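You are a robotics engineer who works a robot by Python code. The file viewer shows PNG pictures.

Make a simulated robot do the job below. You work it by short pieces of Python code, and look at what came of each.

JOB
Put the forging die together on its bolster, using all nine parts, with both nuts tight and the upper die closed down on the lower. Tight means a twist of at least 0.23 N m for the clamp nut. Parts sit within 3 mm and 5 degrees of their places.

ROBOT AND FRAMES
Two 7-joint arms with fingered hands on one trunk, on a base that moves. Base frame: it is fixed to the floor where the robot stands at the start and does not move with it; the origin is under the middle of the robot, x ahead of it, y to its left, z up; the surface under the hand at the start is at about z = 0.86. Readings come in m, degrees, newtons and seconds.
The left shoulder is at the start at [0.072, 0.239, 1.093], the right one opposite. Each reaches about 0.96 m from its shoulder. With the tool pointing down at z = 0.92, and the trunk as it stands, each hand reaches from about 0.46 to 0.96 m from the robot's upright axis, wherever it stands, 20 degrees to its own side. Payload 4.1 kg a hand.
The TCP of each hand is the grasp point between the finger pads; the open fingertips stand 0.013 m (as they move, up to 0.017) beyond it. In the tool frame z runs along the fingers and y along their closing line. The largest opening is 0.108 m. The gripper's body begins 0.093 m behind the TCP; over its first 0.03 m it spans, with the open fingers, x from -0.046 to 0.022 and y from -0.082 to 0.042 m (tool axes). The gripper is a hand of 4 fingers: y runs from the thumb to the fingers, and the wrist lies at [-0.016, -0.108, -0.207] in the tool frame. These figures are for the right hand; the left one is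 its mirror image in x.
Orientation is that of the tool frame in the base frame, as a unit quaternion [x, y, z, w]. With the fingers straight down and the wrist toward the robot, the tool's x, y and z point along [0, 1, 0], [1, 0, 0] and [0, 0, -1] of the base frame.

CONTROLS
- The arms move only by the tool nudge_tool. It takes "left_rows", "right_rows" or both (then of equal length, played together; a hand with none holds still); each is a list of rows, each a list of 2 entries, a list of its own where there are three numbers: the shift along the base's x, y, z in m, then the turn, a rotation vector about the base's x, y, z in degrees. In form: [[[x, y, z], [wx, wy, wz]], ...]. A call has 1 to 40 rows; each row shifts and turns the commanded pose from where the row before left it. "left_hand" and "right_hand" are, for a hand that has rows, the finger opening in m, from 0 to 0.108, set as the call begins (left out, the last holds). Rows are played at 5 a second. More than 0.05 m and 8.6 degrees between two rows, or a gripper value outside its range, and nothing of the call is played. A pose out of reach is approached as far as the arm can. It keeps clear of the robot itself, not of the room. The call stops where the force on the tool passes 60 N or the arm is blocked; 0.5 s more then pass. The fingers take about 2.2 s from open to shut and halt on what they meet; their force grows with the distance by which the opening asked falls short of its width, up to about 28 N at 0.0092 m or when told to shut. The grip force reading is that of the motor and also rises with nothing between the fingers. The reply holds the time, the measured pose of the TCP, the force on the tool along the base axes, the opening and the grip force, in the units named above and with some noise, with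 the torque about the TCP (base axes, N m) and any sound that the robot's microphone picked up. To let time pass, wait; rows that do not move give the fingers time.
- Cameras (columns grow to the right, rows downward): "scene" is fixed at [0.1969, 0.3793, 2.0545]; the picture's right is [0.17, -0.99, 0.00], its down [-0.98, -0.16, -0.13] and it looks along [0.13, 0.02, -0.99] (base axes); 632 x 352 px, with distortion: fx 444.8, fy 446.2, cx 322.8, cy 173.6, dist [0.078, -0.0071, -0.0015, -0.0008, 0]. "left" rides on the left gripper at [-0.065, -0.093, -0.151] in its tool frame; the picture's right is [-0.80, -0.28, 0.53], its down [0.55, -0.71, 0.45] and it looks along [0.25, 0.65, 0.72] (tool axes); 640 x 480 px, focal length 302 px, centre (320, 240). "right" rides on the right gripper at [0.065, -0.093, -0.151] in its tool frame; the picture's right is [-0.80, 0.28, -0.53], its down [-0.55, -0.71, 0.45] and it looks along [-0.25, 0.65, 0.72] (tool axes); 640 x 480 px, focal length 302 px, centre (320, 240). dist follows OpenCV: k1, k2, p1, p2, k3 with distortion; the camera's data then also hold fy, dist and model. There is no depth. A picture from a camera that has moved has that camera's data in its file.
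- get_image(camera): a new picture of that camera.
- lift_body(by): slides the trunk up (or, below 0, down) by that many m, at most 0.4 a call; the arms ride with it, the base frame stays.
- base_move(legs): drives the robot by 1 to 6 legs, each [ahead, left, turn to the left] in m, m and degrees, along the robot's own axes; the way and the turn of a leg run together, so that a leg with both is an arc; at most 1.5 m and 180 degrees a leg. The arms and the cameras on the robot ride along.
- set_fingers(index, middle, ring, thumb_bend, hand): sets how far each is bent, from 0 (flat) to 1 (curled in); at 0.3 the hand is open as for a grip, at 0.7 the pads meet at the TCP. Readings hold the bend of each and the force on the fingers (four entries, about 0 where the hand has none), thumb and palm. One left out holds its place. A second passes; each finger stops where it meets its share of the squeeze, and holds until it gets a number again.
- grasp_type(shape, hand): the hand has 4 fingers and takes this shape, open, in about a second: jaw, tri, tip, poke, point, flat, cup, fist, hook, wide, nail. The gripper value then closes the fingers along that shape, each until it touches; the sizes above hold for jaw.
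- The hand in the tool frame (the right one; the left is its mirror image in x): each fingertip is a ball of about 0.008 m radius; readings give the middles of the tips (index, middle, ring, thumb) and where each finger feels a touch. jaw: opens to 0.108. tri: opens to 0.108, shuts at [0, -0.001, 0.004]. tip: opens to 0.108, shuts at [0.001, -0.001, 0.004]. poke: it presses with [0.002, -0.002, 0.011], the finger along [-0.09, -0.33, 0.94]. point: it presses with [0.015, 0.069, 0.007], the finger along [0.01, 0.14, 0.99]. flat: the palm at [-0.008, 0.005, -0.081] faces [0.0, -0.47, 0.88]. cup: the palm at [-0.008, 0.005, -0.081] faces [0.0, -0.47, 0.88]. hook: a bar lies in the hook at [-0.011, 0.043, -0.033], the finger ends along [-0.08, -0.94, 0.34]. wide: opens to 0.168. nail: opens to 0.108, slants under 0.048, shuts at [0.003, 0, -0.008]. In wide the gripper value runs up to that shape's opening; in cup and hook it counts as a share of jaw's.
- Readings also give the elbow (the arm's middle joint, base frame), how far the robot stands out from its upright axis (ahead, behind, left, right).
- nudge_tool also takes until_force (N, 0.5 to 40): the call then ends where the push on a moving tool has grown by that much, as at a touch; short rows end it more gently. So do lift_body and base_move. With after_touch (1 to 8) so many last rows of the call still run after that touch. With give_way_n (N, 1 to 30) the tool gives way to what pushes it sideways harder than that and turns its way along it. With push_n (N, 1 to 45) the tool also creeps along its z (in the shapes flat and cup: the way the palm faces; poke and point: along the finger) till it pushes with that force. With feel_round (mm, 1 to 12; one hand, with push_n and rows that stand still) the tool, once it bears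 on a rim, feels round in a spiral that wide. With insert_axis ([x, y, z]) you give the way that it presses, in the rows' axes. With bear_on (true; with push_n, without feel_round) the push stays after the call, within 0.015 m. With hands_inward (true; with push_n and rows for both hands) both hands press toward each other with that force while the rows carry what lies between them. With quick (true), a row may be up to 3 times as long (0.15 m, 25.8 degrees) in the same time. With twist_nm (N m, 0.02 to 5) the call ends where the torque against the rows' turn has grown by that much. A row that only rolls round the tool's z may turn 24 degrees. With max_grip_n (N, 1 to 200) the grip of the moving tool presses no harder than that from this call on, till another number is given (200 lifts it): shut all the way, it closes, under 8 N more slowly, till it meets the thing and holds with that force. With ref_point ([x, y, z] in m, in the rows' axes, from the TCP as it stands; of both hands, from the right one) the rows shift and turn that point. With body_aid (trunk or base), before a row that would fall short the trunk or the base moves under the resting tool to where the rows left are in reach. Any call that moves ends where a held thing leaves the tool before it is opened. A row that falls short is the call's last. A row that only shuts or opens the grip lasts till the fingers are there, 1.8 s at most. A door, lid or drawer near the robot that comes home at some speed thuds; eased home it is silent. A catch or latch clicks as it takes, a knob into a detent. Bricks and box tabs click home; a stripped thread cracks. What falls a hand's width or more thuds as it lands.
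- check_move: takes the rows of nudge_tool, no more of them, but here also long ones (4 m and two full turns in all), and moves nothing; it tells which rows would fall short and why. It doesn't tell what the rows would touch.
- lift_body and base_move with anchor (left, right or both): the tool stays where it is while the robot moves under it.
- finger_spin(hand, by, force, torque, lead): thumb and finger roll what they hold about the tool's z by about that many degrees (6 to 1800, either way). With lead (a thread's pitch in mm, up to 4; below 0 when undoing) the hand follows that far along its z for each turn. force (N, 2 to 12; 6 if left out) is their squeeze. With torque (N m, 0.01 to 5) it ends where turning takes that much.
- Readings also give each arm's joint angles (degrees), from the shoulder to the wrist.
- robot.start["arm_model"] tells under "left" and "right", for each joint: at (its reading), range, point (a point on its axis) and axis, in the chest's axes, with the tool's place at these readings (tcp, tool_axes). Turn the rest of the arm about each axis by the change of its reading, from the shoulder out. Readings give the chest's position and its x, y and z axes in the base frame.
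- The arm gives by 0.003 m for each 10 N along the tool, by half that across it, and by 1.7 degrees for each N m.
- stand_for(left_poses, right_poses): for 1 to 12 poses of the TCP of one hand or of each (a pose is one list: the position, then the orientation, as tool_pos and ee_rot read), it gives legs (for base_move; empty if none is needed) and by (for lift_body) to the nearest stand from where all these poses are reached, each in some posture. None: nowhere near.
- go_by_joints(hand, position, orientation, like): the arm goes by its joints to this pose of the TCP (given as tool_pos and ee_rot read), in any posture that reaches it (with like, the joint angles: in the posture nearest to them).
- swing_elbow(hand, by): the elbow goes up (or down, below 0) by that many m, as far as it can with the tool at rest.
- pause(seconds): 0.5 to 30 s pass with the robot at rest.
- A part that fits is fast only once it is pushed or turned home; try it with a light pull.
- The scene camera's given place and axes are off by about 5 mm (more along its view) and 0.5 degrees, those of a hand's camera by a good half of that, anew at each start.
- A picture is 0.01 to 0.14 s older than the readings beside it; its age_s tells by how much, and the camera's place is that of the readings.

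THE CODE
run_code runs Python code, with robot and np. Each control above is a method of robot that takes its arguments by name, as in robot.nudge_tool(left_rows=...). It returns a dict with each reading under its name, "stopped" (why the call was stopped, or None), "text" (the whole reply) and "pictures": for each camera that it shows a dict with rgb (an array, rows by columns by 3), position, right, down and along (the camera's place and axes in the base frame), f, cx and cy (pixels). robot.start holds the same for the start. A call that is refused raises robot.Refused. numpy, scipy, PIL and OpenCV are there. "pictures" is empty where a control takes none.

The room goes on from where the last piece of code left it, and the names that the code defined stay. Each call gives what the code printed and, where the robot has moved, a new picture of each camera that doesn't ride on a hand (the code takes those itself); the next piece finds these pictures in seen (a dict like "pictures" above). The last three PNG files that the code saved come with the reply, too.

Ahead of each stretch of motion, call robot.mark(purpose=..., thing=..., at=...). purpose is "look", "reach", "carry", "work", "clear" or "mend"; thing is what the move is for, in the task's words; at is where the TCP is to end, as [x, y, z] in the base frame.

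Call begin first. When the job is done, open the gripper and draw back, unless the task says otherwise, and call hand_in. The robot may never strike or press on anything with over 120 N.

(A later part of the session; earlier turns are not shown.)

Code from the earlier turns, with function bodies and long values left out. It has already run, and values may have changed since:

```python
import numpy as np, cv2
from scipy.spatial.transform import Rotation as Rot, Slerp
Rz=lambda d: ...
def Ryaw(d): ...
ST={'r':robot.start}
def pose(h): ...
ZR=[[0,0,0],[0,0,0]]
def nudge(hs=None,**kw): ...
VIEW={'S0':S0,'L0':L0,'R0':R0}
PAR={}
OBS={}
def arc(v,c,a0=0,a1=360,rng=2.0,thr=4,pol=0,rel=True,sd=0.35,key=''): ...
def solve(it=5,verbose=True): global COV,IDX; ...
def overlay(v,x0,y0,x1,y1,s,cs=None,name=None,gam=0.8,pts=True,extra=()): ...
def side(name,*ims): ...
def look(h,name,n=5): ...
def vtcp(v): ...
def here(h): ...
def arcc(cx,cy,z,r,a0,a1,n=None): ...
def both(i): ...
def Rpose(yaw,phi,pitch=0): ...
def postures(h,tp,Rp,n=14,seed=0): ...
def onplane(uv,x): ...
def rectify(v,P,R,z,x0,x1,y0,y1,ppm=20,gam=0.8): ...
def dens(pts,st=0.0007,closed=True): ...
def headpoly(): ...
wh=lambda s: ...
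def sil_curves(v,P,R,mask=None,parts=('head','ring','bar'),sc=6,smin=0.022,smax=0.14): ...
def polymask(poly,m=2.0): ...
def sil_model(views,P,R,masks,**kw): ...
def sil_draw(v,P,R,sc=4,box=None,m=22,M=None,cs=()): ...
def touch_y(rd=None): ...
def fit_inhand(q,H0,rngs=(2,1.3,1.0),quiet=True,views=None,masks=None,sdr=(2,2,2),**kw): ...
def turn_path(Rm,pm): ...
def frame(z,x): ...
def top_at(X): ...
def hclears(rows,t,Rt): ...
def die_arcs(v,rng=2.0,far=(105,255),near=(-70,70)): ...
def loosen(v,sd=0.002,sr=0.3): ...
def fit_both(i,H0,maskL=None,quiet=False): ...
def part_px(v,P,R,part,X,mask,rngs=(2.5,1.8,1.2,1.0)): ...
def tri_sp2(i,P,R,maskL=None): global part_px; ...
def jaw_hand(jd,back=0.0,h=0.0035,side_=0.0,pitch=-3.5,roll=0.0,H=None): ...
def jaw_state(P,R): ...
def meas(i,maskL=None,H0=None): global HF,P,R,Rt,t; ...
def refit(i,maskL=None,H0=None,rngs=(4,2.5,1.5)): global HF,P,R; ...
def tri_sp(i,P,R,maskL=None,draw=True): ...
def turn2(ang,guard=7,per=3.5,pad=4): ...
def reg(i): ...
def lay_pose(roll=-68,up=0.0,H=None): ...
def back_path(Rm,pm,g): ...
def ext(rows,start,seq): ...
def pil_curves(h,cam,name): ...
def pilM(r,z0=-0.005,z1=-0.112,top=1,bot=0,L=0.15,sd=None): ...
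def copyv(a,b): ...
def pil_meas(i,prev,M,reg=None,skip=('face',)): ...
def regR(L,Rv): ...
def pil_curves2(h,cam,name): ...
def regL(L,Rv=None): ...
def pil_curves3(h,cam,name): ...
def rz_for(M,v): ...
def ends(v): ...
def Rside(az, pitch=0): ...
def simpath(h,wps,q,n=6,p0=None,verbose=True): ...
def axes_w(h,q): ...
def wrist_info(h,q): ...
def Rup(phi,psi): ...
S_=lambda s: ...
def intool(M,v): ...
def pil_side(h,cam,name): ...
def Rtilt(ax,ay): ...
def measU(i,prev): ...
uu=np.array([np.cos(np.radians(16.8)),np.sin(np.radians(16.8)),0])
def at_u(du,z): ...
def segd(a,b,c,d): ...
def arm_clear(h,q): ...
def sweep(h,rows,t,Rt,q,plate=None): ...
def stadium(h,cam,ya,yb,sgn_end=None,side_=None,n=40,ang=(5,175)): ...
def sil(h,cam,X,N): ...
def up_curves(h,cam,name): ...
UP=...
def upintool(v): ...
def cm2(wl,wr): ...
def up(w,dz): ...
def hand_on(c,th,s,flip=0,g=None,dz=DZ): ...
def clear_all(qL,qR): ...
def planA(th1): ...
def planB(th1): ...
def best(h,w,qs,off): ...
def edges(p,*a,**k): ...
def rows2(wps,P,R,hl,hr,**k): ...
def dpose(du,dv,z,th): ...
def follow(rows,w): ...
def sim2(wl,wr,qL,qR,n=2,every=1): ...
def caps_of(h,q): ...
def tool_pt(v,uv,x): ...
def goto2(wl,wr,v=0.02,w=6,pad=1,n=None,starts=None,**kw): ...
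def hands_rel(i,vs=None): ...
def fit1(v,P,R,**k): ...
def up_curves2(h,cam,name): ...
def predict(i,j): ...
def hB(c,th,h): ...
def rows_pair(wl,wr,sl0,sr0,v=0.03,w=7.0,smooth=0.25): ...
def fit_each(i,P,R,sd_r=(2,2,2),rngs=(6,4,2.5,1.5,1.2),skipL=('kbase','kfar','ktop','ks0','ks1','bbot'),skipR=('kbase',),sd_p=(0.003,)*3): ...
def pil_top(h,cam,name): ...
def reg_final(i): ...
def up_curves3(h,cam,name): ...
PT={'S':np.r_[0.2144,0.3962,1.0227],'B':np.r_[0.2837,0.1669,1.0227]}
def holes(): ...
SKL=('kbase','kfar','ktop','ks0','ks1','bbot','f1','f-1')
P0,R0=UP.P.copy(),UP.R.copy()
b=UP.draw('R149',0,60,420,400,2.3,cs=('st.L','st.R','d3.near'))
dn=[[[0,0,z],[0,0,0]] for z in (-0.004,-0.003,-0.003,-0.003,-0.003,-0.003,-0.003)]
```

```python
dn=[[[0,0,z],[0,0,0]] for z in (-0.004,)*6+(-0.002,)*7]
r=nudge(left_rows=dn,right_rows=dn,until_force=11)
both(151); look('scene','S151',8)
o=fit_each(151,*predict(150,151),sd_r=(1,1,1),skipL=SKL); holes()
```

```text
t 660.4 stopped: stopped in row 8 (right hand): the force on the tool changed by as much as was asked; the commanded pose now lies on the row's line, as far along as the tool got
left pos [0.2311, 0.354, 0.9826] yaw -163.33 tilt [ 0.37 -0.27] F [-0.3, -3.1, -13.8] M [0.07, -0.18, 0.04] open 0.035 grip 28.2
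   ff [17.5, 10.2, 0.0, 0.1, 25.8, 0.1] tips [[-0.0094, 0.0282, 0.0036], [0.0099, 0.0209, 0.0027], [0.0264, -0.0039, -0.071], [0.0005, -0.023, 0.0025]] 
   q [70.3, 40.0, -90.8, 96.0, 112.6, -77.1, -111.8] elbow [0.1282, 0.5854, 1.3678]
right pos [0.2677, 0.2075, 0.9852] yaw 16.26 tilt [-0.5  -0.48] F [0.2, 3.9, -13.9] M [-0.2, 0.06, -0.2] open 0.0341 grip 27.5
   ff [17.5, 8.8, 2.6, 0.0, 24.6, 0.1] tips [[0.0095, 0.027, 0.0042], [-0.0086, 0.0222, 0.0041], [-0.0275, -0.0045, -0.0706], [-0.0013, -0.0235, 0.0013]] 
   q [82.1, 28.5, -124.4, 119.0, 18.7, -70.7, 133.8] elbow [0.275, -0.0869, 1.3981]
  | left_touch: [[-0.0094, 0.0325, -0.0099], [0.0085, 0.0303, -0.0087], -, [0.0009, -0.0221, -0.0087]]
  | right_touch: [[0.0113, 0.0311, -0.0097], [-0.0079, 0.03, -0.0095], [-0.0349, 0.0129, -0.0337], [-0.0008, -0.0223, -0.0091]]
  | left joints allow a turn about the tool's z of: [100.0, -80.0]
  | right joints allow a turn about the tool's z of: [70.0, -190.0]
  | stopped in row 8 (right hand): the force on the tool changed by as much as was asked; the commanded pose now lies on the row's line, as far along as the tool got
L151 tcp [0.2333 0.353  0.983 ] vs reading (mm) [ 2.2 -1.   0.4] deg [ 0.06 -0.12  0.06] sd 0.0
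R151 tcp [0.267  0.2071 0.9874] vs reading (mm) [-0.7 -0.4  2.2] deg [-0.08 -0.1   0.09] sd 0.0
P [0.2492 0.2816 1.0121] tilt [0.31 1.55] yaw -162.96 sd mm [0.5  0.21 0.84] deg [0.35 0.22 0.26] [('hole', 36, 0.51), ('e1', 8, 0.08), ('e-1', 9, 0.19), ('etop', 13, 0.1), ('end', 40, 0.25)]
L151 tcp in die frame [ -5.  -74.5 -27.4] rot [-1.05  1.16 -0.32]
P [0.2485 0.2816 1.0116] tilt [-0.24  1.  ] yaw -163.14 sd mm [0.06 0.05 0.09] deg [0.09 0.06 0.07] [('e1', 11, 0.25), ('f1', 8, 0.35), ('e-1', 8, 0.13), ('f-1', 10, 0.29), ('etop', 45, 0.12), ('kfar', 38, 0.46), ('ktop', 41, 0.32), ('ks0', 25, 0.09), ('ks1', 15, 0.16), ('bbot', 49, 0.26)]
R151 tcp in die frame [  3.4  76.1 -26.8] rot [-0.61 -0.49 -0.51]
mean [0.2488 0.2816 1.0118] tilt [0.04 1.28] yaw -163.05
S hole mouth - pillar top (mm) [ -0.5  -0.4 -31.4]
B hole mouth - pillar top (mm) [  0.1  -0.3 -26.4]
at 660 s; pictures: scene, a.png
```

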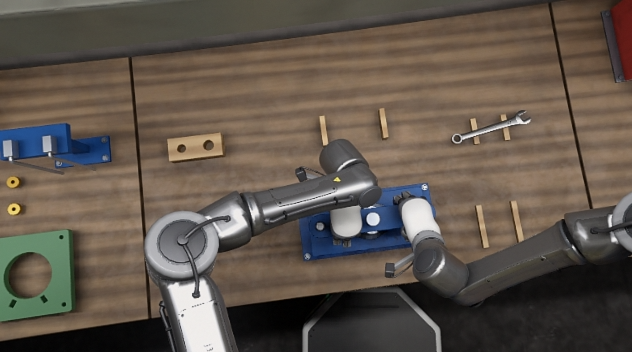

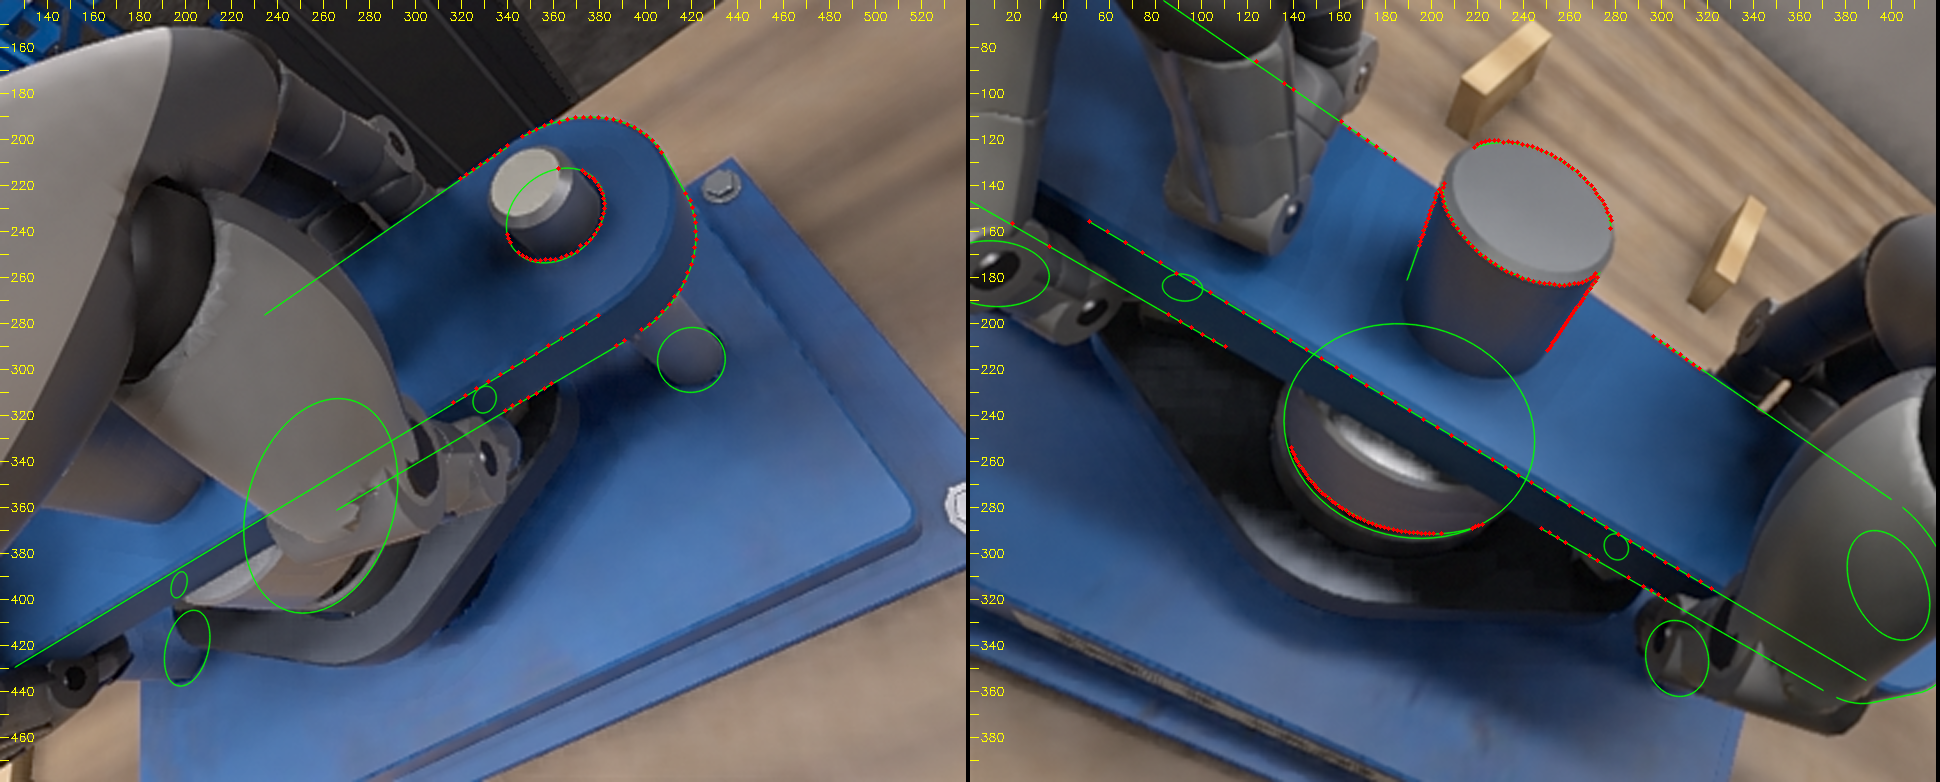

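```python
hl,hr=vtcp('L151'),vtcp('R151'); cp=hr[1]@np.array([0,0.003,-0.009])
def rot_rows(axis,angs,dzs,c):
    rows=[]; 
    for a,dz in zip(angs,dzs):
        Rr=Rot.from_rotvec(np.radians(a)*axis).as_matrix(); sh=c-Rr@c+[0,0,dz]; c=Rr@c; rows.append([sh.tolist(),(axis*a).tolist()])
    return rows
rr=rot_rows(uu,(-3,-4.5,-4.5,-2.5),(0,-0.0007,-0.0013,-0.0013),cp); rl=[ZR]*4
dn=[[[0,0,-0.0015],[0,0,0]]]*7
print(robot.check_move(left_rows=rl+dn,right_rows=rr+dn)['text'])
qL=np.array(ST['r']['left_joint angles']); qR=np.array(ST['r']['right_joint angles']); sim2(follow(rl,hl),follow(rr,hr),qL,qR,every=4)
robot.mark(purpose='carry',thing='upper die',at=[0.232,0.354,0.977])
r=nudge(left_rows=rl+[ZR],right_rows=rr+[ZR])
both(152); o=fit_each(152,UP.P-[0,0,0.0016],Rtilt(0,0.3)@Rz(-163.1),sd_r=(1,1,1),skipL=SKL); holes()
```

```text
every row is in reach
left fingertips at the last pose, as now bent (base frame): [[0.201, 0.355, 0.967], [0.213, 0.339, 0.968], [0.242, 0.33, 1.041], [0.253, 0.36, 0.969]]
right fingertips at the last pose, as now bent (base frame): [[0.291, 0.221, 0.965], [0.291, 0.202, 0.969], [0.266, 0.196, 1.046], [0.246, 0.198, 0.97]]
L [  70   40  -91   95  113  -77 -112] 0 [0.13 0.59 1.36] R [  83   26 -125  118   22  -72  132] 0 [ 0.28 -0.07  1.4 ] ((0.02, 'Rfing', 1), (0.06, 'hand', 'cam'))
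L [  70   40  -91   95  113  -77 -112] 0 [0.13 0.59 1.36] R [  86   19 -125  116   33  -80  128] 0 [ 0.28 -0.02  1.41] ((0.018, 'Rfing', 1), (0.043, 'hand', 'cam'))
t 661.9 stopped: None
left pos [0.2326, 0.3549, 0.9824] yaw -163.33 tilt [0.04 0.25] F [-1.5, -1.8, -17.0] M [0.05, -0.17, 0.0] open 0.035 grip 27.8
   ff [17.6, 10.1, 0.0, 0.0, 25.9, 0.0] tips [[-0.0094, 0.0282, 0.0036], [0.0099, 0.0209, 0.0027], [0.0264, -0.0039, -0.071], [0.0005, -0.023, 0.0025]] 
   q [70.4, 39.8, -90.8, 95.6, 112.9, -77.6, -111.6] elbow [0.1304, 0.5855, 1.3635]
right pos [0.2673, 0.2038, 0.9859] yaw 16.31 tilt [  3.42 -13.63] F [0.8, 2.4, -11.4] M [0.1, 0.21, -0.23] open 0.0346 grip 27.3
   ff [16.9, 13.9, 0.0, 0.0, 24.0, 0.0] tips [[0.0101, 0.0255, 0.0031], [-0.0083, 0.0225, 0.0048], [-0.0275, -0.0045, -0.0706], [-0.0014, -0.0225, 0.0017]] 
   q [86.2, 20.2, -124.9, 117.1, 32.0, -79.8, 128.3] elbow [0.2759, -0.0246, 1.4158]
  | left_touch: [[-0.0104, 0.0316, -0.0093], [0.0092, 0.0292, -0.0093], -, [0.0004, -0.0224, -0.0086]]
  | right_touch: [[0.0112, 0.0313, -0.0131], [-0.0092, 0.0302, -0.007], -, [-0.0013, -0.0223, -0.0113]]
  | left joints allow a turn about the tool's z of: [60.0, -80.0]
  | right joints allow a turn about the tool's z of: [70.0, -170.0]
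L152 tcp [0.2334 0.3531 0.9825] vs reading (mm) [ 0.8 -1.8  0.1] deg [-0.25 -0.03  0.04] sd 0.0
R152 tcp [0.2666 0.2053 0.9857] vs reading (mm) [-0.7  1.5 -0.2] deg [-0.   -0.02  0.06] sd 0.0
P [0.2504 0.2822 1.012 ] tilt [0.66 1.71] yaw -163.07 sd mm [0.05 0.05 0.42] deg [0.2  0.15 0.07] [('hole', 36, 0.42), ('e1', 8, 0.06), ('e-1', 12, 0.08), ('etop', 13, 0.08), ('end', 40, 0.23)]
L152 tcp in die frame [ -4.8 -74.6 -27.6] rot [-1.42  1.2  -0.23]
P [0.2482 0.2814 1.0125] tilt [0.26 0.73] yaw -163.20 sd mm [0.06 0.04 0.07] deg [0.08 0.06 0.07] [('e1', 14, 0.39), ('f1', 9, 0.47), ('e-1', 6, 0.1), ('f-1', 8, 0.27), ('etop', 44, 0.13), ('kfar', 38, 0.27), ('ktop', 42, 0.32), ('ks0', 25, 0.18), ('ks1', 21, 0.17), ('bbot', 51, 0.63)]
R152 tcp in die frame [  4.   78.8 -27.5] rot [13.56 -0.14 -0.41]
mean [0.2493 0.2818 1.0122] tilt [0.46 1.22] yaw -163.14
S hole mouth - pillar top (mm) [ -0.   -0.1 -30.6]
B hole mouth - pillar top (mm) [  0.3  -0.1 -26.3]
at 662 s; pictures: scene, a.png
```

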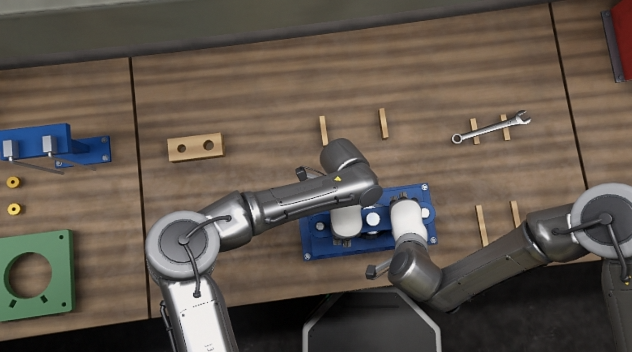

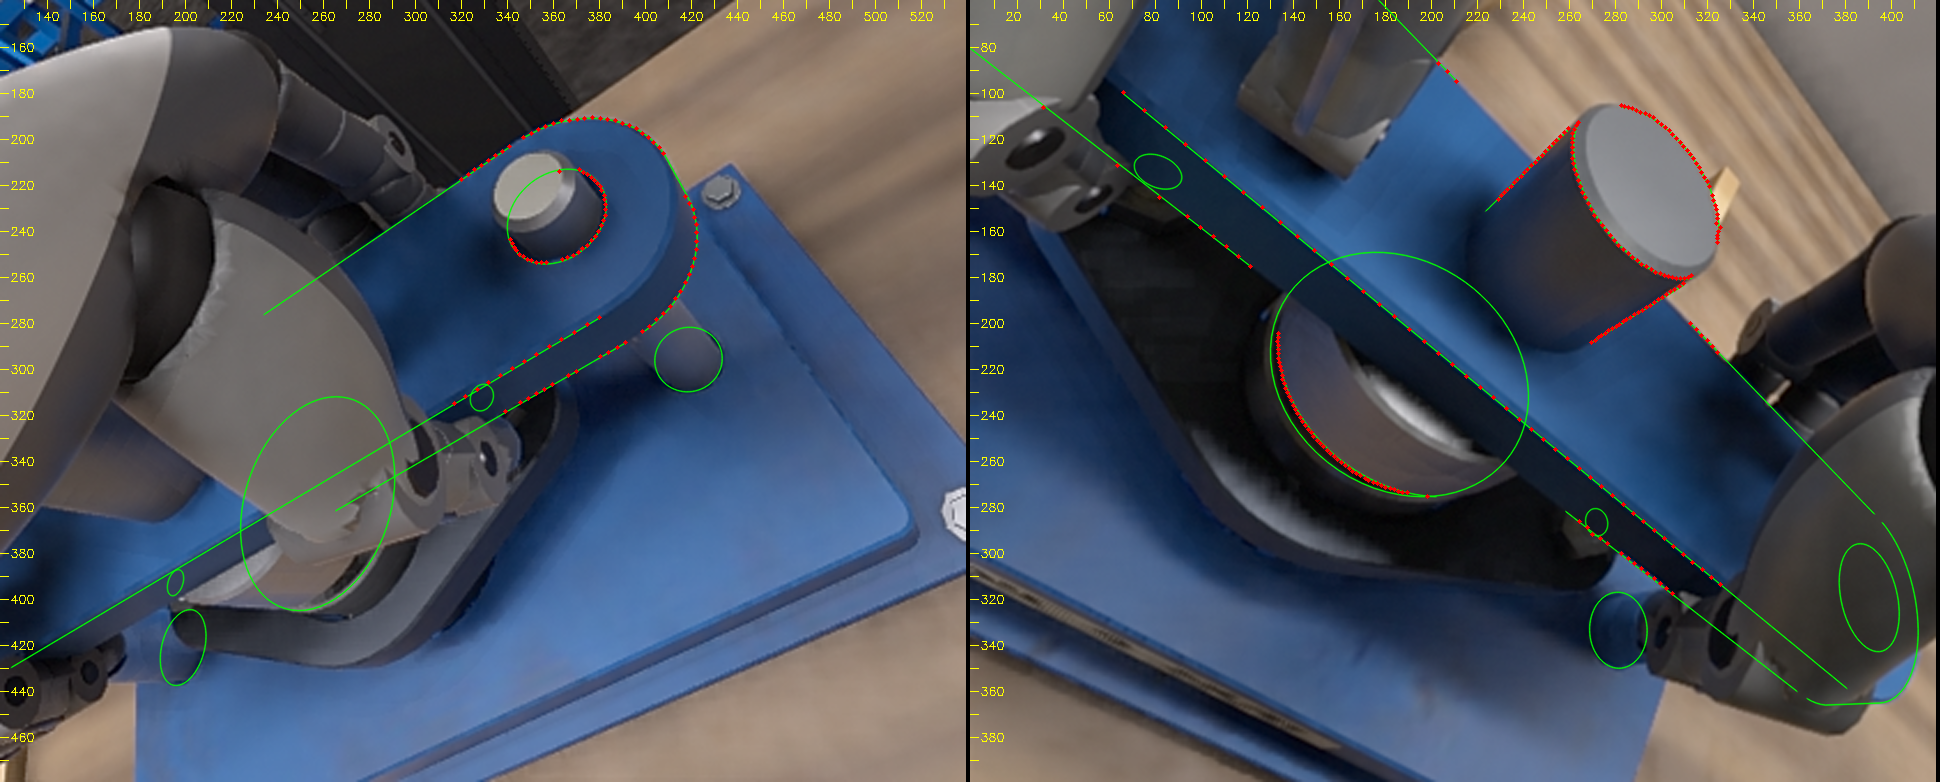

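```python
print({k:v for k,v in ST['r'].items() if k not in('pictures','text')})
both(153)
o=fit_each(153,UP.P.copy(),UP.R.copy(),sd_r=(1,1,1),skipL=SKL)
print(holes())
```

```text
{'stopped': None, 't': 661.9, 'left_tool_pos': [0.2326, 0.3549, 0.9824], 'left_ee_rot': [0.802, -0.597, -0.001, -0.002], 'left_wrist_force': [-1.5, -1.8, -17.0], 'left_moment': [0.05, -0.17, 0.0], 'left_opening': 0.035, 'left_grasp_force': 27.8, 'left_shape': 'tri', 'left_bend': [0.56, 0.61, 1.0, 0.55], 'left_finger forces': [17.6, 10.1, 0.0, 0.0, 25.9, 0.0], 'left_fingertips': [[-0.0094, 0.0282, 0.0036], [0.0099, 0.0209, 0.0027], [0.0264, -0.0039, -0.071], [0.0005, -0.023, 0.0025]], 'left_touch': [[-0.0104, 0.0316, -0.0093], [0.0092, 0.0292, -0.0093], None, [0.0004, -0.0224, -0.0086]], 'left_joint angles': [70.4, 39.8, -90.8, 95.6, 112.9, -77.6, -111.6], 'left_elbow': [0.1304, 0.5855, 1.3635], 'right_tool_pos': [0.2673, 0.2038, 0.9859], 'right_ee_rot': [0.595, 0.795, -0.078, 0.096], 'right_wrist_force': [0.8, 2.4, -11.4], 'right_moment': [0.1, 0.21, -0.23], 'right_opening': 0.0346, 'right_grasp_force': 27.3, 'right_shape': 'tri', 'right_bend': [0.58, 0.6, 1.0, 0.55], 'right_finger forces': [16.9, 13.9, 0.0, 0.0, 24.0, 0.0], 'right_fingertips': [[0.0101, 0.0255, 0.0031], [-0.0083, 0.0225, 0.0048], [-0.0275, -0.0045, -0.0706], [-0.0014, -0.0225, 0.0017]], 'right_touch': [[0.0112, 0.0313, -0.0131], [-0.0092, 0.0302, -0.007], None, [-0.0013, -0.0223, -0.0113]], 'right_joint angles': [86.2, 20.2, -124.9, 117.1, 32.0, -79.8, 128.3], 'right_elbow': [0.2759, -0.0246, 1.4158], "left joints allow a turn about the tool's z of": [60.0, -80.0], "right joints allow a turn about the tool's z of": [70.0, -170.0], 'trunk travel left (down, up)': [-0.943, -0.003], 'robot x, y, heading': [-0.2307, 0.1363, 9.8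], 'stands out': [0.667, 0.289, 0.462, 0.317], 'chest position': [-0.2246, 0.1363, 1.4355], 'chest axes': [[0.9854, 0.17, -0.007], [-0.17, 0.9854, -0.0009], [0.0068, 0.002, 1.0]]}
L153 tcp [0.2334 0.3531 0.9825] vs reading (mm) [ 0.8 -1.8  0.1] deg [-0.25 -0.03  0.04] sd 0.0
R153 tcp [0.2666 0.2053 0.9857] vs reading (mm) [-0.7  1.5 -0.2] deg [-0.   -0.02  0.06] sd 0.0
P [0.2505 0.2823 1.0123] tilt [0.63 1.82] yaw -163.06 sd mm [0.01 0.07 0.45] deg [0.22 0.15 0.07] [('hole', 36, 0.4), ('e1', 8, 0.04), ('e-1', 12, 0.08), ('etop', 13, 0.07), ('end', 40, 0.22)]
L153 tcp in die frame [ -4.7 -74.7 -27.7] rot [-1.53  1.21 -0.25]
P [0.2482 0.2814 1.0125] tilt [0.25 0.73] yaw -163.20 sd mm [0.05 0.04 0.06] deg [0.08 0.06 0.07] [('e1', 14, 0.4), ('f1', 9, 0.41), ('e-1', 6, 0.11), ('f-1', 8, 0.29), ('etop', 44, 0.15), ('kfar', 38, 0.28), ('ktop', 42, 0.32), ('ks0', 25, 0.2), ('ks1', 21, 0.17), ('bbot', 51, 0.64)]
R153 tcp in die frame [  4.   78.8 -27.5] rot [13.56 -0.15 -0.42]
mean [0.2493 0.2819 1.0124] tilt [0.44 1.27] yaw -163.13
S hole mouth - pillar top (mm) [ -0.   -0.1 -30.6]
B hole mouth - pillar top (mm) [  0.3  -0.1 -26. ]
[array([-0.    , -0.0001, -0.0306]), array([ 0.0003, -0.0001, -0.026 ])]
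at 662 s; pictures: a.png
```

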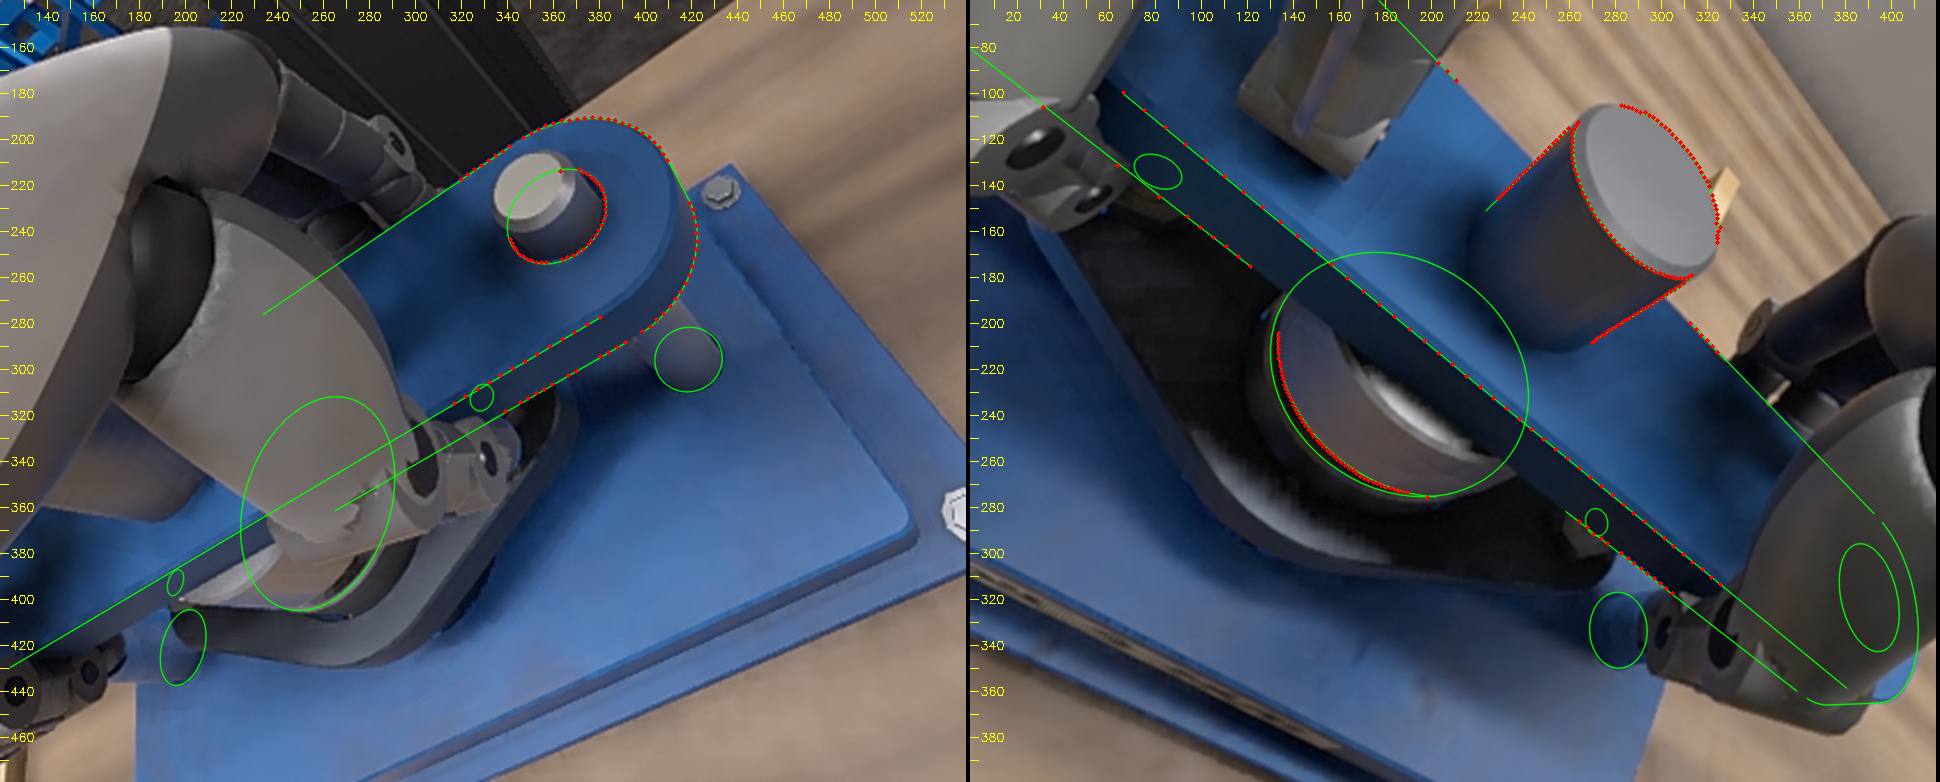

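```python
robot.mark(purpose='carry',thing='upper die',at=[0.2326,0.3549,0.976])
dl=[-0.0006,-0.001,-0.0012,-0.0015,-0.0015,-0.0015,-0.0015,-0.001]; dr=[-0.0014,-0.0019,-0.002,-0.0018,-0.0015,-0.0015,-0.0012,-0.0008]
print(sum(dl),sum(dr))
r=nudge(left_rows=[[[0,0,d],[0,0,0]] for d in dl]+[ZR]*2,right_rows=[[[0,0,d],[0,0,0]] for d in dr]+[ZR]*2,until_force=19)
print(r['left_finger forces'],r['right_finger forces'])
both(154)
P=UP.P.copy(); P[2]=1.005
o=fit_each(154,P,Ryaw(-163.1) if False else UP.R.copy(),sd_r=(1,1,1),skipL=SKL)
print(holes())
```

```text
-0.0098 -0.0121
t 664.4 stopped: None
left pos [0.2318, 0.3532, 0.9776] yaw -163.17 tilt [-0.25  0.04] F [-0.2, 1.2, -2.8] M [0.01, 0.02, 0.11] open 0.0314 grip 27.7
   ff [17.6, 10.1, 0.0, 0.1, 25.9, 0.1] tips [[-0.0095, 0.0249, 0.0037], [0.0107, 0.0174, 0.0027], [0.0264, -0.0039, -0.071], [0.0014, -0.0211, 0.0011]] 
   q [69.8, 39.3, -90.7, 94.6, 112.8, -77.8, -112.1] elbow [0.1309, 0.5837, 1.3614]
right pos [0.2668, 0.2056, 0.9761] yaw 16.33 tilt [  4.14 -13.62] F [2.3, 0.9, -3.2] M [0.05, -0.1, -0.15] open 0.0313 grip 28.1
   ff [15.6, 9.4, 0.0, 0.0, 24.0, 0.0] tips [[0.0097, 0.0236, 0.0023], [-0.0077, 0.0188, 0.0042], [-0.0275, -0.0045, -0.0706], [-0.0008, -0.0195, 0.0006]] 
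   q [85.5, 19.5, -125.6, 115.8, 31.2, -79.6, 128.6] elbow [0.272, -0.0193, 1.4014]
  | left_touch: [[-0.0111, 0.031, -0.0114], [0.0091, 0.031, -0.0096], -, [0.0012, -0.0238, -0.0102]]
  | right_touch: [[0.0104, 0.0315, -0.0143], [-0.008, 0.0307, -0.009], -, [-0.0012, -0.0234, -0.0109]]
  | left joints allow a turn about the tool's z of: [60.0, -80.0]
  | right joints allow a turn about the tool's z of: [70.0, -170.0]
[17.6, 10.1, 0.0, 0.1, 25.9, 0.1] [15.6, 9.4, 0.0, 0.0, 24.0, 0.0]
L154 tcp [0.2323 0.3527 0.9761] vs reading (mm) [ 0.5 -0.5 -1.5] deg [-0.03 -0.18 -0.05] sd 0.0
R154 tcp [0.2671 0.2063 0.9765] vs reading (mm) [0.3 0.7 0.4] deg [0.04 0.08 0.13] sd 0.0
P [0.2497 0.281  1.0056] tilt [0.33 0.34] yaw -163.16 sd mm [0.5  0.19 0.82] deg [0.34 0.2  0.27] [('hole', 30, 0.45), ('e1', 8, 0.31), ('e-1', 11, 0.12), ('etop', 13, 0.07), ('end', 40, 0.23)]
L154 tcp in die frame [ -4.1 -74.1 -28.3] rot [-0.27  0.35 -0.06]
P [0.2474 0.2822 1.0051] tilt [-0.32 -0.37] yaw -163.29 sd mm [0.06 0.04 0.07] deg [0.08 0.06 0.07] [('e1', 12, 0.54), ('f1', 10, 0.34), ('e-1', 5, 0.06), ('f-1', 7, 0.51), ('etop', 43, 0.1), ('kfar', 39, 0.24), ('ktop', 42, 0.3), ('ks0', 25, 0.15), ('ks1', 22, 0.14), ('bbot', 57, 0.47)]
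R154 tcp in die frame [  3.4  78.8 -28.4] rot [14.59 -0.36 -0.21]
mean [0.2485 0.2816 1.0053] tilt [ 0.01 -0.01] yaw -163.23
S hole mouth - pillar top (mm) [ -0.5   0.1 -35.3]
B hole mouth - pillar top (mm) [ -0.6  -0.1 -35.4]
[array([-0.0005,  0.0001, -0.0353]), array([-0.0006, -0.0001, -0.0354])]
at 664 s; pictures: scene, a.png
```

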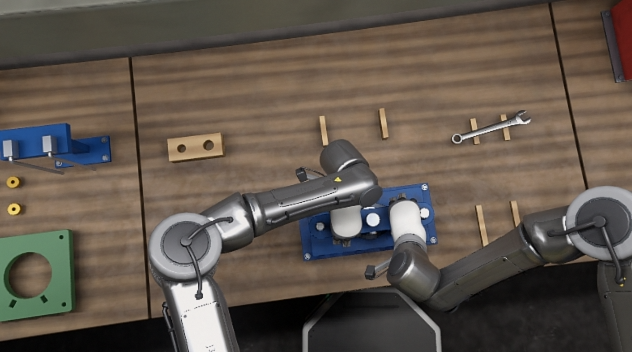

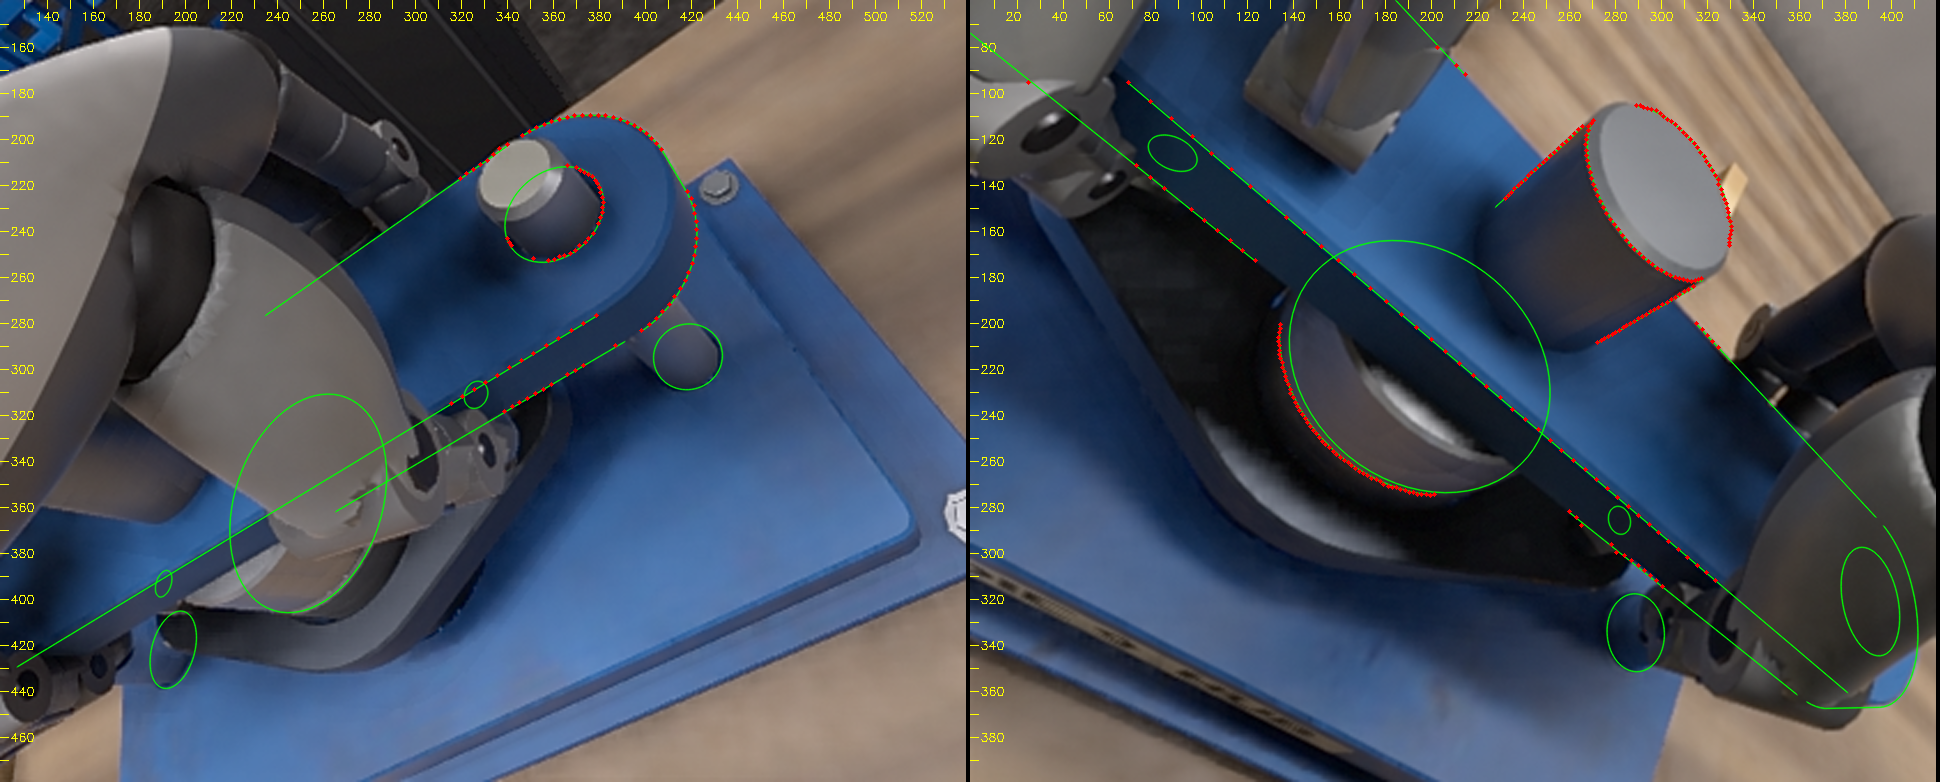

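```python
seenk=set()
for k,p_ in VIEW.items():
    rd_=p_.get('reading')
    if rd_ is None: continue
    for h in ('left','right'):
        if rd_.get(h+'_shape')=='tri':
            key=(h,round(rd_[h+'_opening'],2),tuple(np.round(rd_[h+'_bend'],1)))
            if key in seenk: continue
            seenk.add(key); print(k,h,rd_[h+'_opening'],rd_[h+'_bend'],rd_[h+'_fingertips'],rd_[h+'_touch'][2])
for h,pt in (('left',PT['S']),('right',PT['B'])):
    t,R=pose(h); c=np.array([pt[0],pt[1],1.0227]); print(h,'pillar top in tool frame',(R.T@(c-t)).round(4), 'up in tool',(R.T@[0,0,1]).round(3))
```

```text
Traceback (most recent call last):
  File "code325", line 9, in <module>
    seenk.add(key); print(k,h,rd_[h+'_opening'],rd_[h+'_bend'],rd_[h+'_fingertips'],rd_[h+'_touch'][2])
                                                                                    ~~~^^^^^^^^^^^^
KeyError: 'left_touch'
at 664 s; pictures: none, as the robot has not moved
```

```python
seenk=set()
for k,p_ in VIEW.items():
    rd_=p_.get('reading')
    if rd_ is None: continue
    for h in ('left','right'):
        if rd_.get(h+'_shape')=='tri':
            key=(h,round(rd_[h+'_opening'],2),tuple(np.round(rd_[h+'_bend'],1)))
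            if key in seenk: continue
            seenk.add(key); print(k,h,rd_[h+'_opening'],rd_[h+'_bend'],rd_[h+'_fingertips'],(rd_.get(h+'_touch') or [0]*4)[2])
for h,pt in (('left',PT['S']),('right',PT['B'])):
    t,R=pose(h); c=np.array([pt[0],pt[1],1.0227]); print(h,'pillar top in tool frame',(R.T@(c-t)).round(4), 'up in tool',(R.T@[0,0,1]).round(3))
```

```text
L12 left 0.1044 [0.31, 0.3, 0.93, 0.31] [[-0.0092, 0.0606, 0.004], [0.0091, 0.0607, 0.0036], [0.028, -0.0079, -0.0565], [0.008, -0.0612, 0.002]] 0
L13 left 0.0963 [0.35, 0.34, 0.95, 0.34] [[-0.0089, 0.0549, 0.0038], [0.0094, 0.056, 0.0034], [0.0263, -0.0078, -0.0594], [0.0066, -0.0559, 0.0027]] 0
L14 left 0.0685 [0.46, 0.45, 0.97, 0.44] [[-0.0109, 0.0409, 0.0048], [0.0091, 0.0414, 0.0043], [0.0276, -0.0065, -0.0626], [0.0048, -0.044, 0.003]] None
L15 left 0.066 [0.46, 0.45, 1.0, 0.46] [[-0.0109, 0.0409, 0.0048], [0.0091, 0.0414, 0.0043], [0.0272, -0.0044, -0.0714], [0.0048, -0.044, 0.003]] None
L18 left 0.0941 [0.35, 0.35, 0.95, 0.35] [[-0.0099, 0.0553, 0.0039], [0.0098, 0.0537, 0.0042], [0.0266, -0.008, -0.0604], [0.0066, -0.0535, 0.0034]] 0
L21 left 0.0519 [0.5, 0.49, 1.0, 0.52] [[-0.0098, 0.0342, 0.0048], [0.0103, 0.0353, 0.0047], [0.0281, -0.005, -0.0714], [0.0046, -0.0399, 0.0036]] None
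R3 right 0.1054 [0.3, 0.3, 0.93, 0.31] [[0.0094, 0.0609, 0.0037], [-0.0105, 0.0622, 0.003], [-0.0271, -0.0079, -0.0556], [-0.0069, -0.0608, 0.0015]] 0
R4 right 0.1054 [0.3, 0.3, 0.95, 0.31] [[0.0094, 0.0609, 0.0037], [-0.0105, 0.0622, 0.003], [-0.0277, -0.0085, -0.0584], [-0.0069, -0.0608, 0.0015]] 0
R5 right 0.098 [0.34, 0.38, 1.0, 0.34] [[0.009, 0.0531, 0.0062], [-0.0106, 0.0512, 0.0041], [-0.027, -0.0068, -0.068], [-0.006, -0.0521, 0.0039]] None
L73 right 0.0371 [0.57, 0.57, 0.95, 0.56] [[0.0099, 0.0249, 0.0043], [-0.0088, 0.0255, 0.0037], [-0.027, -0.0071, -0.0597], [-0.0017, -0.0261, 0.0035]] 0
R75 right 0.0144 [0.67, 0.67, 1.0, 0.63] [[0.0095, 0.012, 0.0047], [-0.0093, 0.0124, 0.0039], [-0.0263, -0.0059, -0.0695], [-0.0003, -0.0164, 0.0031]] None
L85 right 0.0004 [0.7, 0.7, 0.95, 0.69] [[0.0099, 0.0077, 0.004], [-0.0103, 0.0061, 0.0038], [-0.0264, -0.0074, -0.0604], [0.0008, -0.0098, 0.0031]] 0
L88 left 0.0411 [0.55, 0.55, 0.95, 0.54] [[-0.0098, 0.0282, 0.0035], [0.0101, 0.0278, 0.0044], [0.0269, -0.0073, -0.06], [0.0017, -0.0276, 0.003]] 0
L90 left 0.0103 [0.7, 0.71, 0.95, 0.61] [[-0.0096, 0.0055, 0.0041], [0.0102, 0.0059, 0.0029], [0.0269, -0.0073, -0.06], [0.0004, -0.0186, 0.0016]] None
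L91 left 0.0023 [0.71, 0.71, 1.0, 0.64] [[-0.012, 0.0017, 0.0032], [0.0088, 0.0029, 0.0026], [0.0266, -0.0038, -0.0707], [-0.0003, -0.013, 0.0025]] None
L94 right 0.0288 [0.59, 0.59, 0.95, 0.6] [[0.0092, 0.0216, 0.004], [-0.0084, 0.0237, 0.0041], [-0.0274, -0.0082, -0.0597], [-0.0013, -0.0233, 0.0035]] 0
L96 right 0.006 [0.7, 0.71, 1.0, 0.74] [[0.0098, 0.0081, 0.0025], [-0.0102, 0.0063, 0.0019], [-0.0268, -0.0066, -0.0704], [0.0026, -0.0033, -0.0003]] None
L110 right 0.0242 [0.6, 0.6, 0.95, 0.62] [[0.0098, 0.0213, 0.004], [-0.0094, 0.0201, 0.0042], [-0.0267, -0.0088, -0.0602], [-0.0007, -0.023, 0.0047]] 0
L112 left 0.043 [0.54, 0.54, 0.95, 0.54] [[-0.0097, 0.0297, 0.0038], [0.0092, 0.03, 0.0039], [0.0268, -0.0077, -0.0598], [0.0019, -0.0303, 0.0029]] 0
L113 left 0.0167 [0.66, 0.65, 1.0, 0.62] [[-0.0093, 0.0129, 0.0034], [0.0104, 0.0157, 0.0041], [0.0264, -0.0058, -0.0706], [0.0007, -0.0187, 0.0036]] None
L119 left 0.0169 [0.7, 0.66, 1.0, 0.6] [[-0.011, 0.0091, 0.0027], [0.0092, 0.0147, 0.0033], [0.027, -0.0043, -0.0714], [0.0011, -0.0184, 0.0025]] None
L122 left 0.038 [0.55, 0.55, 0.95, 0.57] [[-0.0094, 0.0266, 0.0055], [0.0082, 0.0278, 0.0036], [0.0273, -0.0067, -0.0599], [0.0016, -0.0278, 0.0031]] 0
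L123 left 0.0103 [0.69, 0.64, 0.97, 0.66] [[-0.0094, 0.0092, 0.0036], [0.0093, 0.015, 0.0035], [0.0273, -0.007, -0.0624], [-0.0006, -0.0133, 0.0025]] None
L125 left 0.0 [0.69, 0.7, 0.95, 0.7] [[-0.0098, 0.004, 0.0047], [0.009, 0.0072, 0.0044], [0.0265, -0.0079, -0.0608], [-0.0013, -0.007, 0.003]] 0
L137 left 0.0222 [0.63, 0.62, 0.98, 0.6] [[-0.009, 0.017, 0.0046], [0.0091, 0.0184, 0.0042], [0.0272, -0.0078, -0.0647], [0.0005, -0.0214, 0.0027]] None
L139 left 0.077 [0.42, 0.41, 0.95, 0.42] [[-0.0093, 0.0451, 0.0043], [0.0102, 0.0464, 0.005], [0.027, -0.0077, -0.0593], [0.0048, -0.0471, 0.002]] 0
L140 right 0.0775 [0.42, 0.42, 0.95, 0.41] [[0.0087, 0.0444, 0.0044], [-0.0084, 0.0459, 0.0049], [-0.0267, -0.0088, -0.0602], [-0.0048, -0.0461, 0.003]] 0
L141 right 0.038 [0.57, 0.63, 0.97, 0.54] [[0.0087, 0.0261, 0.0035], [-0.0099, 0.0193, 0.0035], [-0.0264, -0.0074, -0.0624], [-0.0018, -0.0252, 0.0018]] None
L142 left 0.0327 [0.57, 0.63, 1.0, 0.55] [[-0.0084, 0.0248, 0.0033], [0.0101, 0.0173, 0.0029], [0.0263, -0.0039, -0.0703], [0.0018, -0.0257, 0.0024]] None
L144 right 0.0286 [0.59, 0.66, 1.0, 0.57] [[0.0091, 0.024, 0.0033], [-0.0111, 0.0147, 0.0029], [-0.0268, -0.0043, -0.071], [-0.0017, -0.0222, 0.0019]] None
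L145 left 0.0705 [0.43, 0.44, 0.95, 0.45] [[-0.0105, 0.0432, 0.0041], [0.0105, 0.0429, 0.0041], [0.0271, -0.0085, -0.0608], [0.0049, -0.0439, 0.0019]] 0
L145 right 0.0719 [0.43, 0.43, 0.95, 0.44] [[0.0105, 0.0433, 0.0049], [-0.0099, 0.0442, 0.0041], [-0.0276, -0.0082, -0.0597], [-0.005, -0.0433, 0.0023]] 0
left pillar top in tool frame [-0.0463  0.0044 -0.045 ] up in tool [-0.002  0.004 -1.   ]
right pillar top in tool frame [-0.0521  0.0055 -0.0347] up in tool [-0.248  0.003 -0.969]
at 664 s; pictures: none, as the robot has not moved
```

```python
tL,RL=pose('left'); tR,RR=pose('right')
ax=np.array([PT['S'][0]-PT['B'][0],PT['S'][1]-PT['B'][1],0]); ax/=np.linalg.norm(ax); print(ax)
tR1=tR+0.003*ax
RR0=Ryaw(16.3)
print(np.degrees(Rot.from_matrix(RR@RR0.T).as_rotvec()))
wl=[(tL+[0,0,0.075],RL),(tL+[0,0,0.125]+0.17*ax+[0.02,0,0],Ryaw(-150))]
wr=[(tR1+[0,0,0.075],RR),(tR1+[0,0,0.125]-0.17*ax,Ryaw(10))]
print(wl[-1][0],wr[-1][0])
def dens(w0,ws,n=4):
    o=[]; a=w0
    for b in ws:
        sl=Slerp([0,1],Rot.from_matrix([a[1],b[1]]))
        for f in np.linspace(0,1,n+1)[1:]: o.append((a[0]+(b[0]-a[0])*f,sl(f).as_matrix()))
        a=b
    return o
qL=np.array(ST['r']['left_joint angles']); qR=np.array(ST['r']['right_joint angles'])
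sim2(dens((tL,RL),wl),dens((tR1,RR),wr),qL,qR)
cm2(wl,wr)
```

```text
[-0.2893  0.9572  0.    ]
[-13.7618  -4.1866   0.0064]
[0.2026 0.5159 1.1026] [0.3151 0.0457 1.1011]
L [  71   40  -90   96  114  -79 -112] 0 [0.13 0.59 1.37] R [  87   20 -124  117   33  -80  128] 0 [ 0.28 -0.02  1.42] ((0.021, 'Rfing', 1), (0.041, 'hand', 'hand'))
L [  72   42  -89   97  115  -80 -111] 0 [0.13 0.59 1.38] R [  89   21 -123  120   35  -81  128] 0 [ 0.28 -0.02  1.43] ((0.021, 'Rfing', 1), (0.041, 'hand', 'hand'))
L [  74   43  -88   99  117  -80 -110] 0 [0.13 0.59 1.39] R [  91   22 -122  122   36  -81  127] 0 [ 0.28 -0.03  1.45] ((0.021, 'Rfing', 1), (0.041, 'hand', 'hand'))
L [  75   44  -88  101  118  -81 -109] 0 [0.13 0.6  1.41] R [  93   23 -121  124   38  -82  127] 0 [ 0.28 -0.03  1.46] ((0.026, 'Rfing', 1), (0.041, 'hand', 'hand'))
L [  75   50  -87  103  119  -81 -110] 0 [0.11 0.63 1.42] R [  92   32 -123  129   32  -79  128] 0 [ 0.28 -0.08  1.47] ((0.014, 'Lfing', 0), (0.1, 'hand', 'cam'))
L [  75   56  -87  105  121  -82 -111] 0 [0.08 0.66 1.43] R [  92   41 -124  132   27  -75  128] 0 [ 0.28 -0.14  1.49] ((0.031, 'Lfing', 0), (0.177, 'hand', 'cam'))
L [  74   62  -87  105  122  -82 -113] 0 [0.06 0.68 1.45] R [  91   50 -126  134   21  -70  127] 0 [ 0.26 -0.2   1.5 ] ((0.064, 'Lfing', 0), (0.261, 'hand', 'cam'))
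L [  74   67  -86  105  123  -84 -115] 0 [0.03 0.7  1.46] R [  91   60 -127  136   17  -63  125] 0 [ 0.24 -0.26  1.51] ((0.101, 'Lfing', 0), (0.349, 'hand', 'cam'))
every row is in reach
at 664 s; pictures: scene
```

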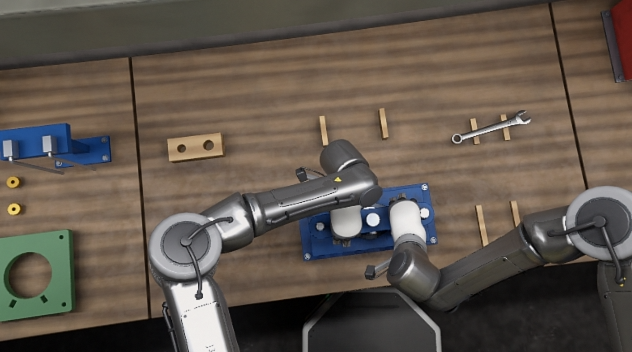

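```python
robot.mark(purpose='clear',thing='upper die',at=[0.2026,0.5159,1.1026])
st=[(0.001*ax).tolist(),[0,0,0]]
r=nudge(left_rows=[ZR]*5,right_rows=[ZR,ZR,st,st,st],left_hand=0.072,right_hand=0.072)
free=(r['stopped'] is None and min(r['left_opening'],r['right_opening'])>0.062 and max(r['left_finger forces']+r['right_finger forces'])<3)
print('free',free)
both(155)
if free:
    sl0,sr0=here('left'),here('right')
    wl=[(sl0[0]+[0,0,0.085],sl0[1]),(np.array([0.2026,0.5159,1.1026]),Ryaw(-150))]
    wr=[(sr0[0]+[0,0,0.085],sr0[1]),(np.array([0.3151,0.0457,1.1011]),Ryaw(10))]
    a,b=rows_pair(wl,wr,sl0,sr0,v=0.018,w=5.0,smooth=0.2)
    print(len(a),np.round([x[0] for x in a[:8]],4))
    r=nudge(left_rows=a,right_rows=b)
    both(156)
```

```text
t 668.6 stopped: None
left pos [0.2299, 0.354, 0.9781] yaw -163.26 tilt [-0.18  0.14] F [0.3, 0.0, -0.2] M [0.02, 0.01, -0.01] open 0.0734 grip 0.0
   ff [0.1, 0.0, 0.0, 0.0, 0.1, 0.0] tips [[-0.01, 0.0439, 0.0042], [0.0088, 0.0431, 0.004], [0.0269, -0.0079, -0.0601], [0.0045, -0.0444, 0.0029]] 
   q [69.7, 39.3, -90.6, 94.6, 112.7, -78.0, -112.1] elbow [0.1291, 0.5812, 1.3584]
right pos [0.2656, 0.2085, 0.9699] yaw 16.47 tilt [  4.11 -13.85] F [0.2, 0.7, -0.1] M [0.0, -0.04, -0.02] open 0.07 grip 0.0
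   ff [0.1, 0.0, 0.0, 0.0, 0.1, 0.1] tips [[0.0094, 0.0438, 0.004], [-0.0089, 0.0439, 0.0039], [-0.0272, -0.007, -0.0599], [-0.0045, -0.044, 0.0027]] 
   q [84.6, 18.6, -125.4, 114.6, 31.1, -79.9, 128.1] elbow [0.2693, -0.0169, 1.3915]
  | left joints allow a turn about the tool's z of: [60.0, -80.0]
  | right joints allow a turn about the tool's z of: [70.0, -170.0]
free True
L155 tcp [0.2325 0.3529 0.978 ] vs reading (mm) [ 2.6 -1.1 -0.1] deg [-0.02  0.05 -0.  ] sd 0.0
R155 tcp [0.2659 0.2085 0.9701] vs reading (mm) [ 0.3 -0.   0.2] deg [ 0.08 -0.15  0.02] sd 0.0
17 [[ 0.      0.      0.0043]
 [ 0.      0.      0.0128]
 [ 0.      0.      0.0175]
 [-0.      0.      0.0175]
 [-0.0004  0.0024  0.0155]
 [-0.0011  0.0065  0.012 ]
 [-0.0018  0.0105  0.0086]
 [-0.0026  0.0146  0.0052]]
t 672.6 stopped: None
left pos [0.202, 0.5175, 1.0964] yaw -150.26 tilt [-0.02 -0.26] F [0.8, -0.3, 0.4] M [-0.03, -0.01, 0.02] open 0.0734 grip 0.0
   ff [0.1, 0.1, 0.0, 0.0, 0.0, 0.0] tips [[-0.01, 0.0439, 0.0042], [0.0088, 0.0431, 0.004], [0.0269, -0.0079, -0.0601], [0.0045, -0.0444, 0.0029]] 
   q [72.5, 66.7, -85.3, 105.0, 122.5, -83.8, -114.7] elbow [0.0229, 0.703, 1.4531]
right pos [0.3154, 0.0455, 1.101] yaw 10.07 tilt [-0.06 -0.25] F [0.4, 0.2, 0.4] M [0.0, 0.02, 0.0] open 0.0701 grip 0.0
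   ff [0.1, 0.1, 0.1, 0.1, 0.1, 0.0] tips [[0.0094, 0.0438, 0.004], [-0.0089, 0.0439, 0.0039], [-0.0272, -0.007, -0.0599], [-0.0045, -0.044, 0.0027]] 
   q [90.5, 60.1, -127.0, 135.8, 17.1, -63.6, 124.8] elbow [0.2309, -0.2642, 1.5111]
  | left joints allow a turn about the tool's z of: [100.0, -90.0]
  | right joints allow a turn about the tool's z of: [70.0, -360.0]
L156 tcp [0.2036 0.5168 1.0945] vs reading (mm) [ 1.6 -0.7 -1.9] deg [ 0.   -0.03  0.1 ] sd 0.0
R156 tcp [0.3159 0.0445 1.1018] vs reading (mm) [ 0.5 -1.   0.8] deg [ 0.02 -0.14  0.01] sd 0.0
at 673 s; pictures: scene
```

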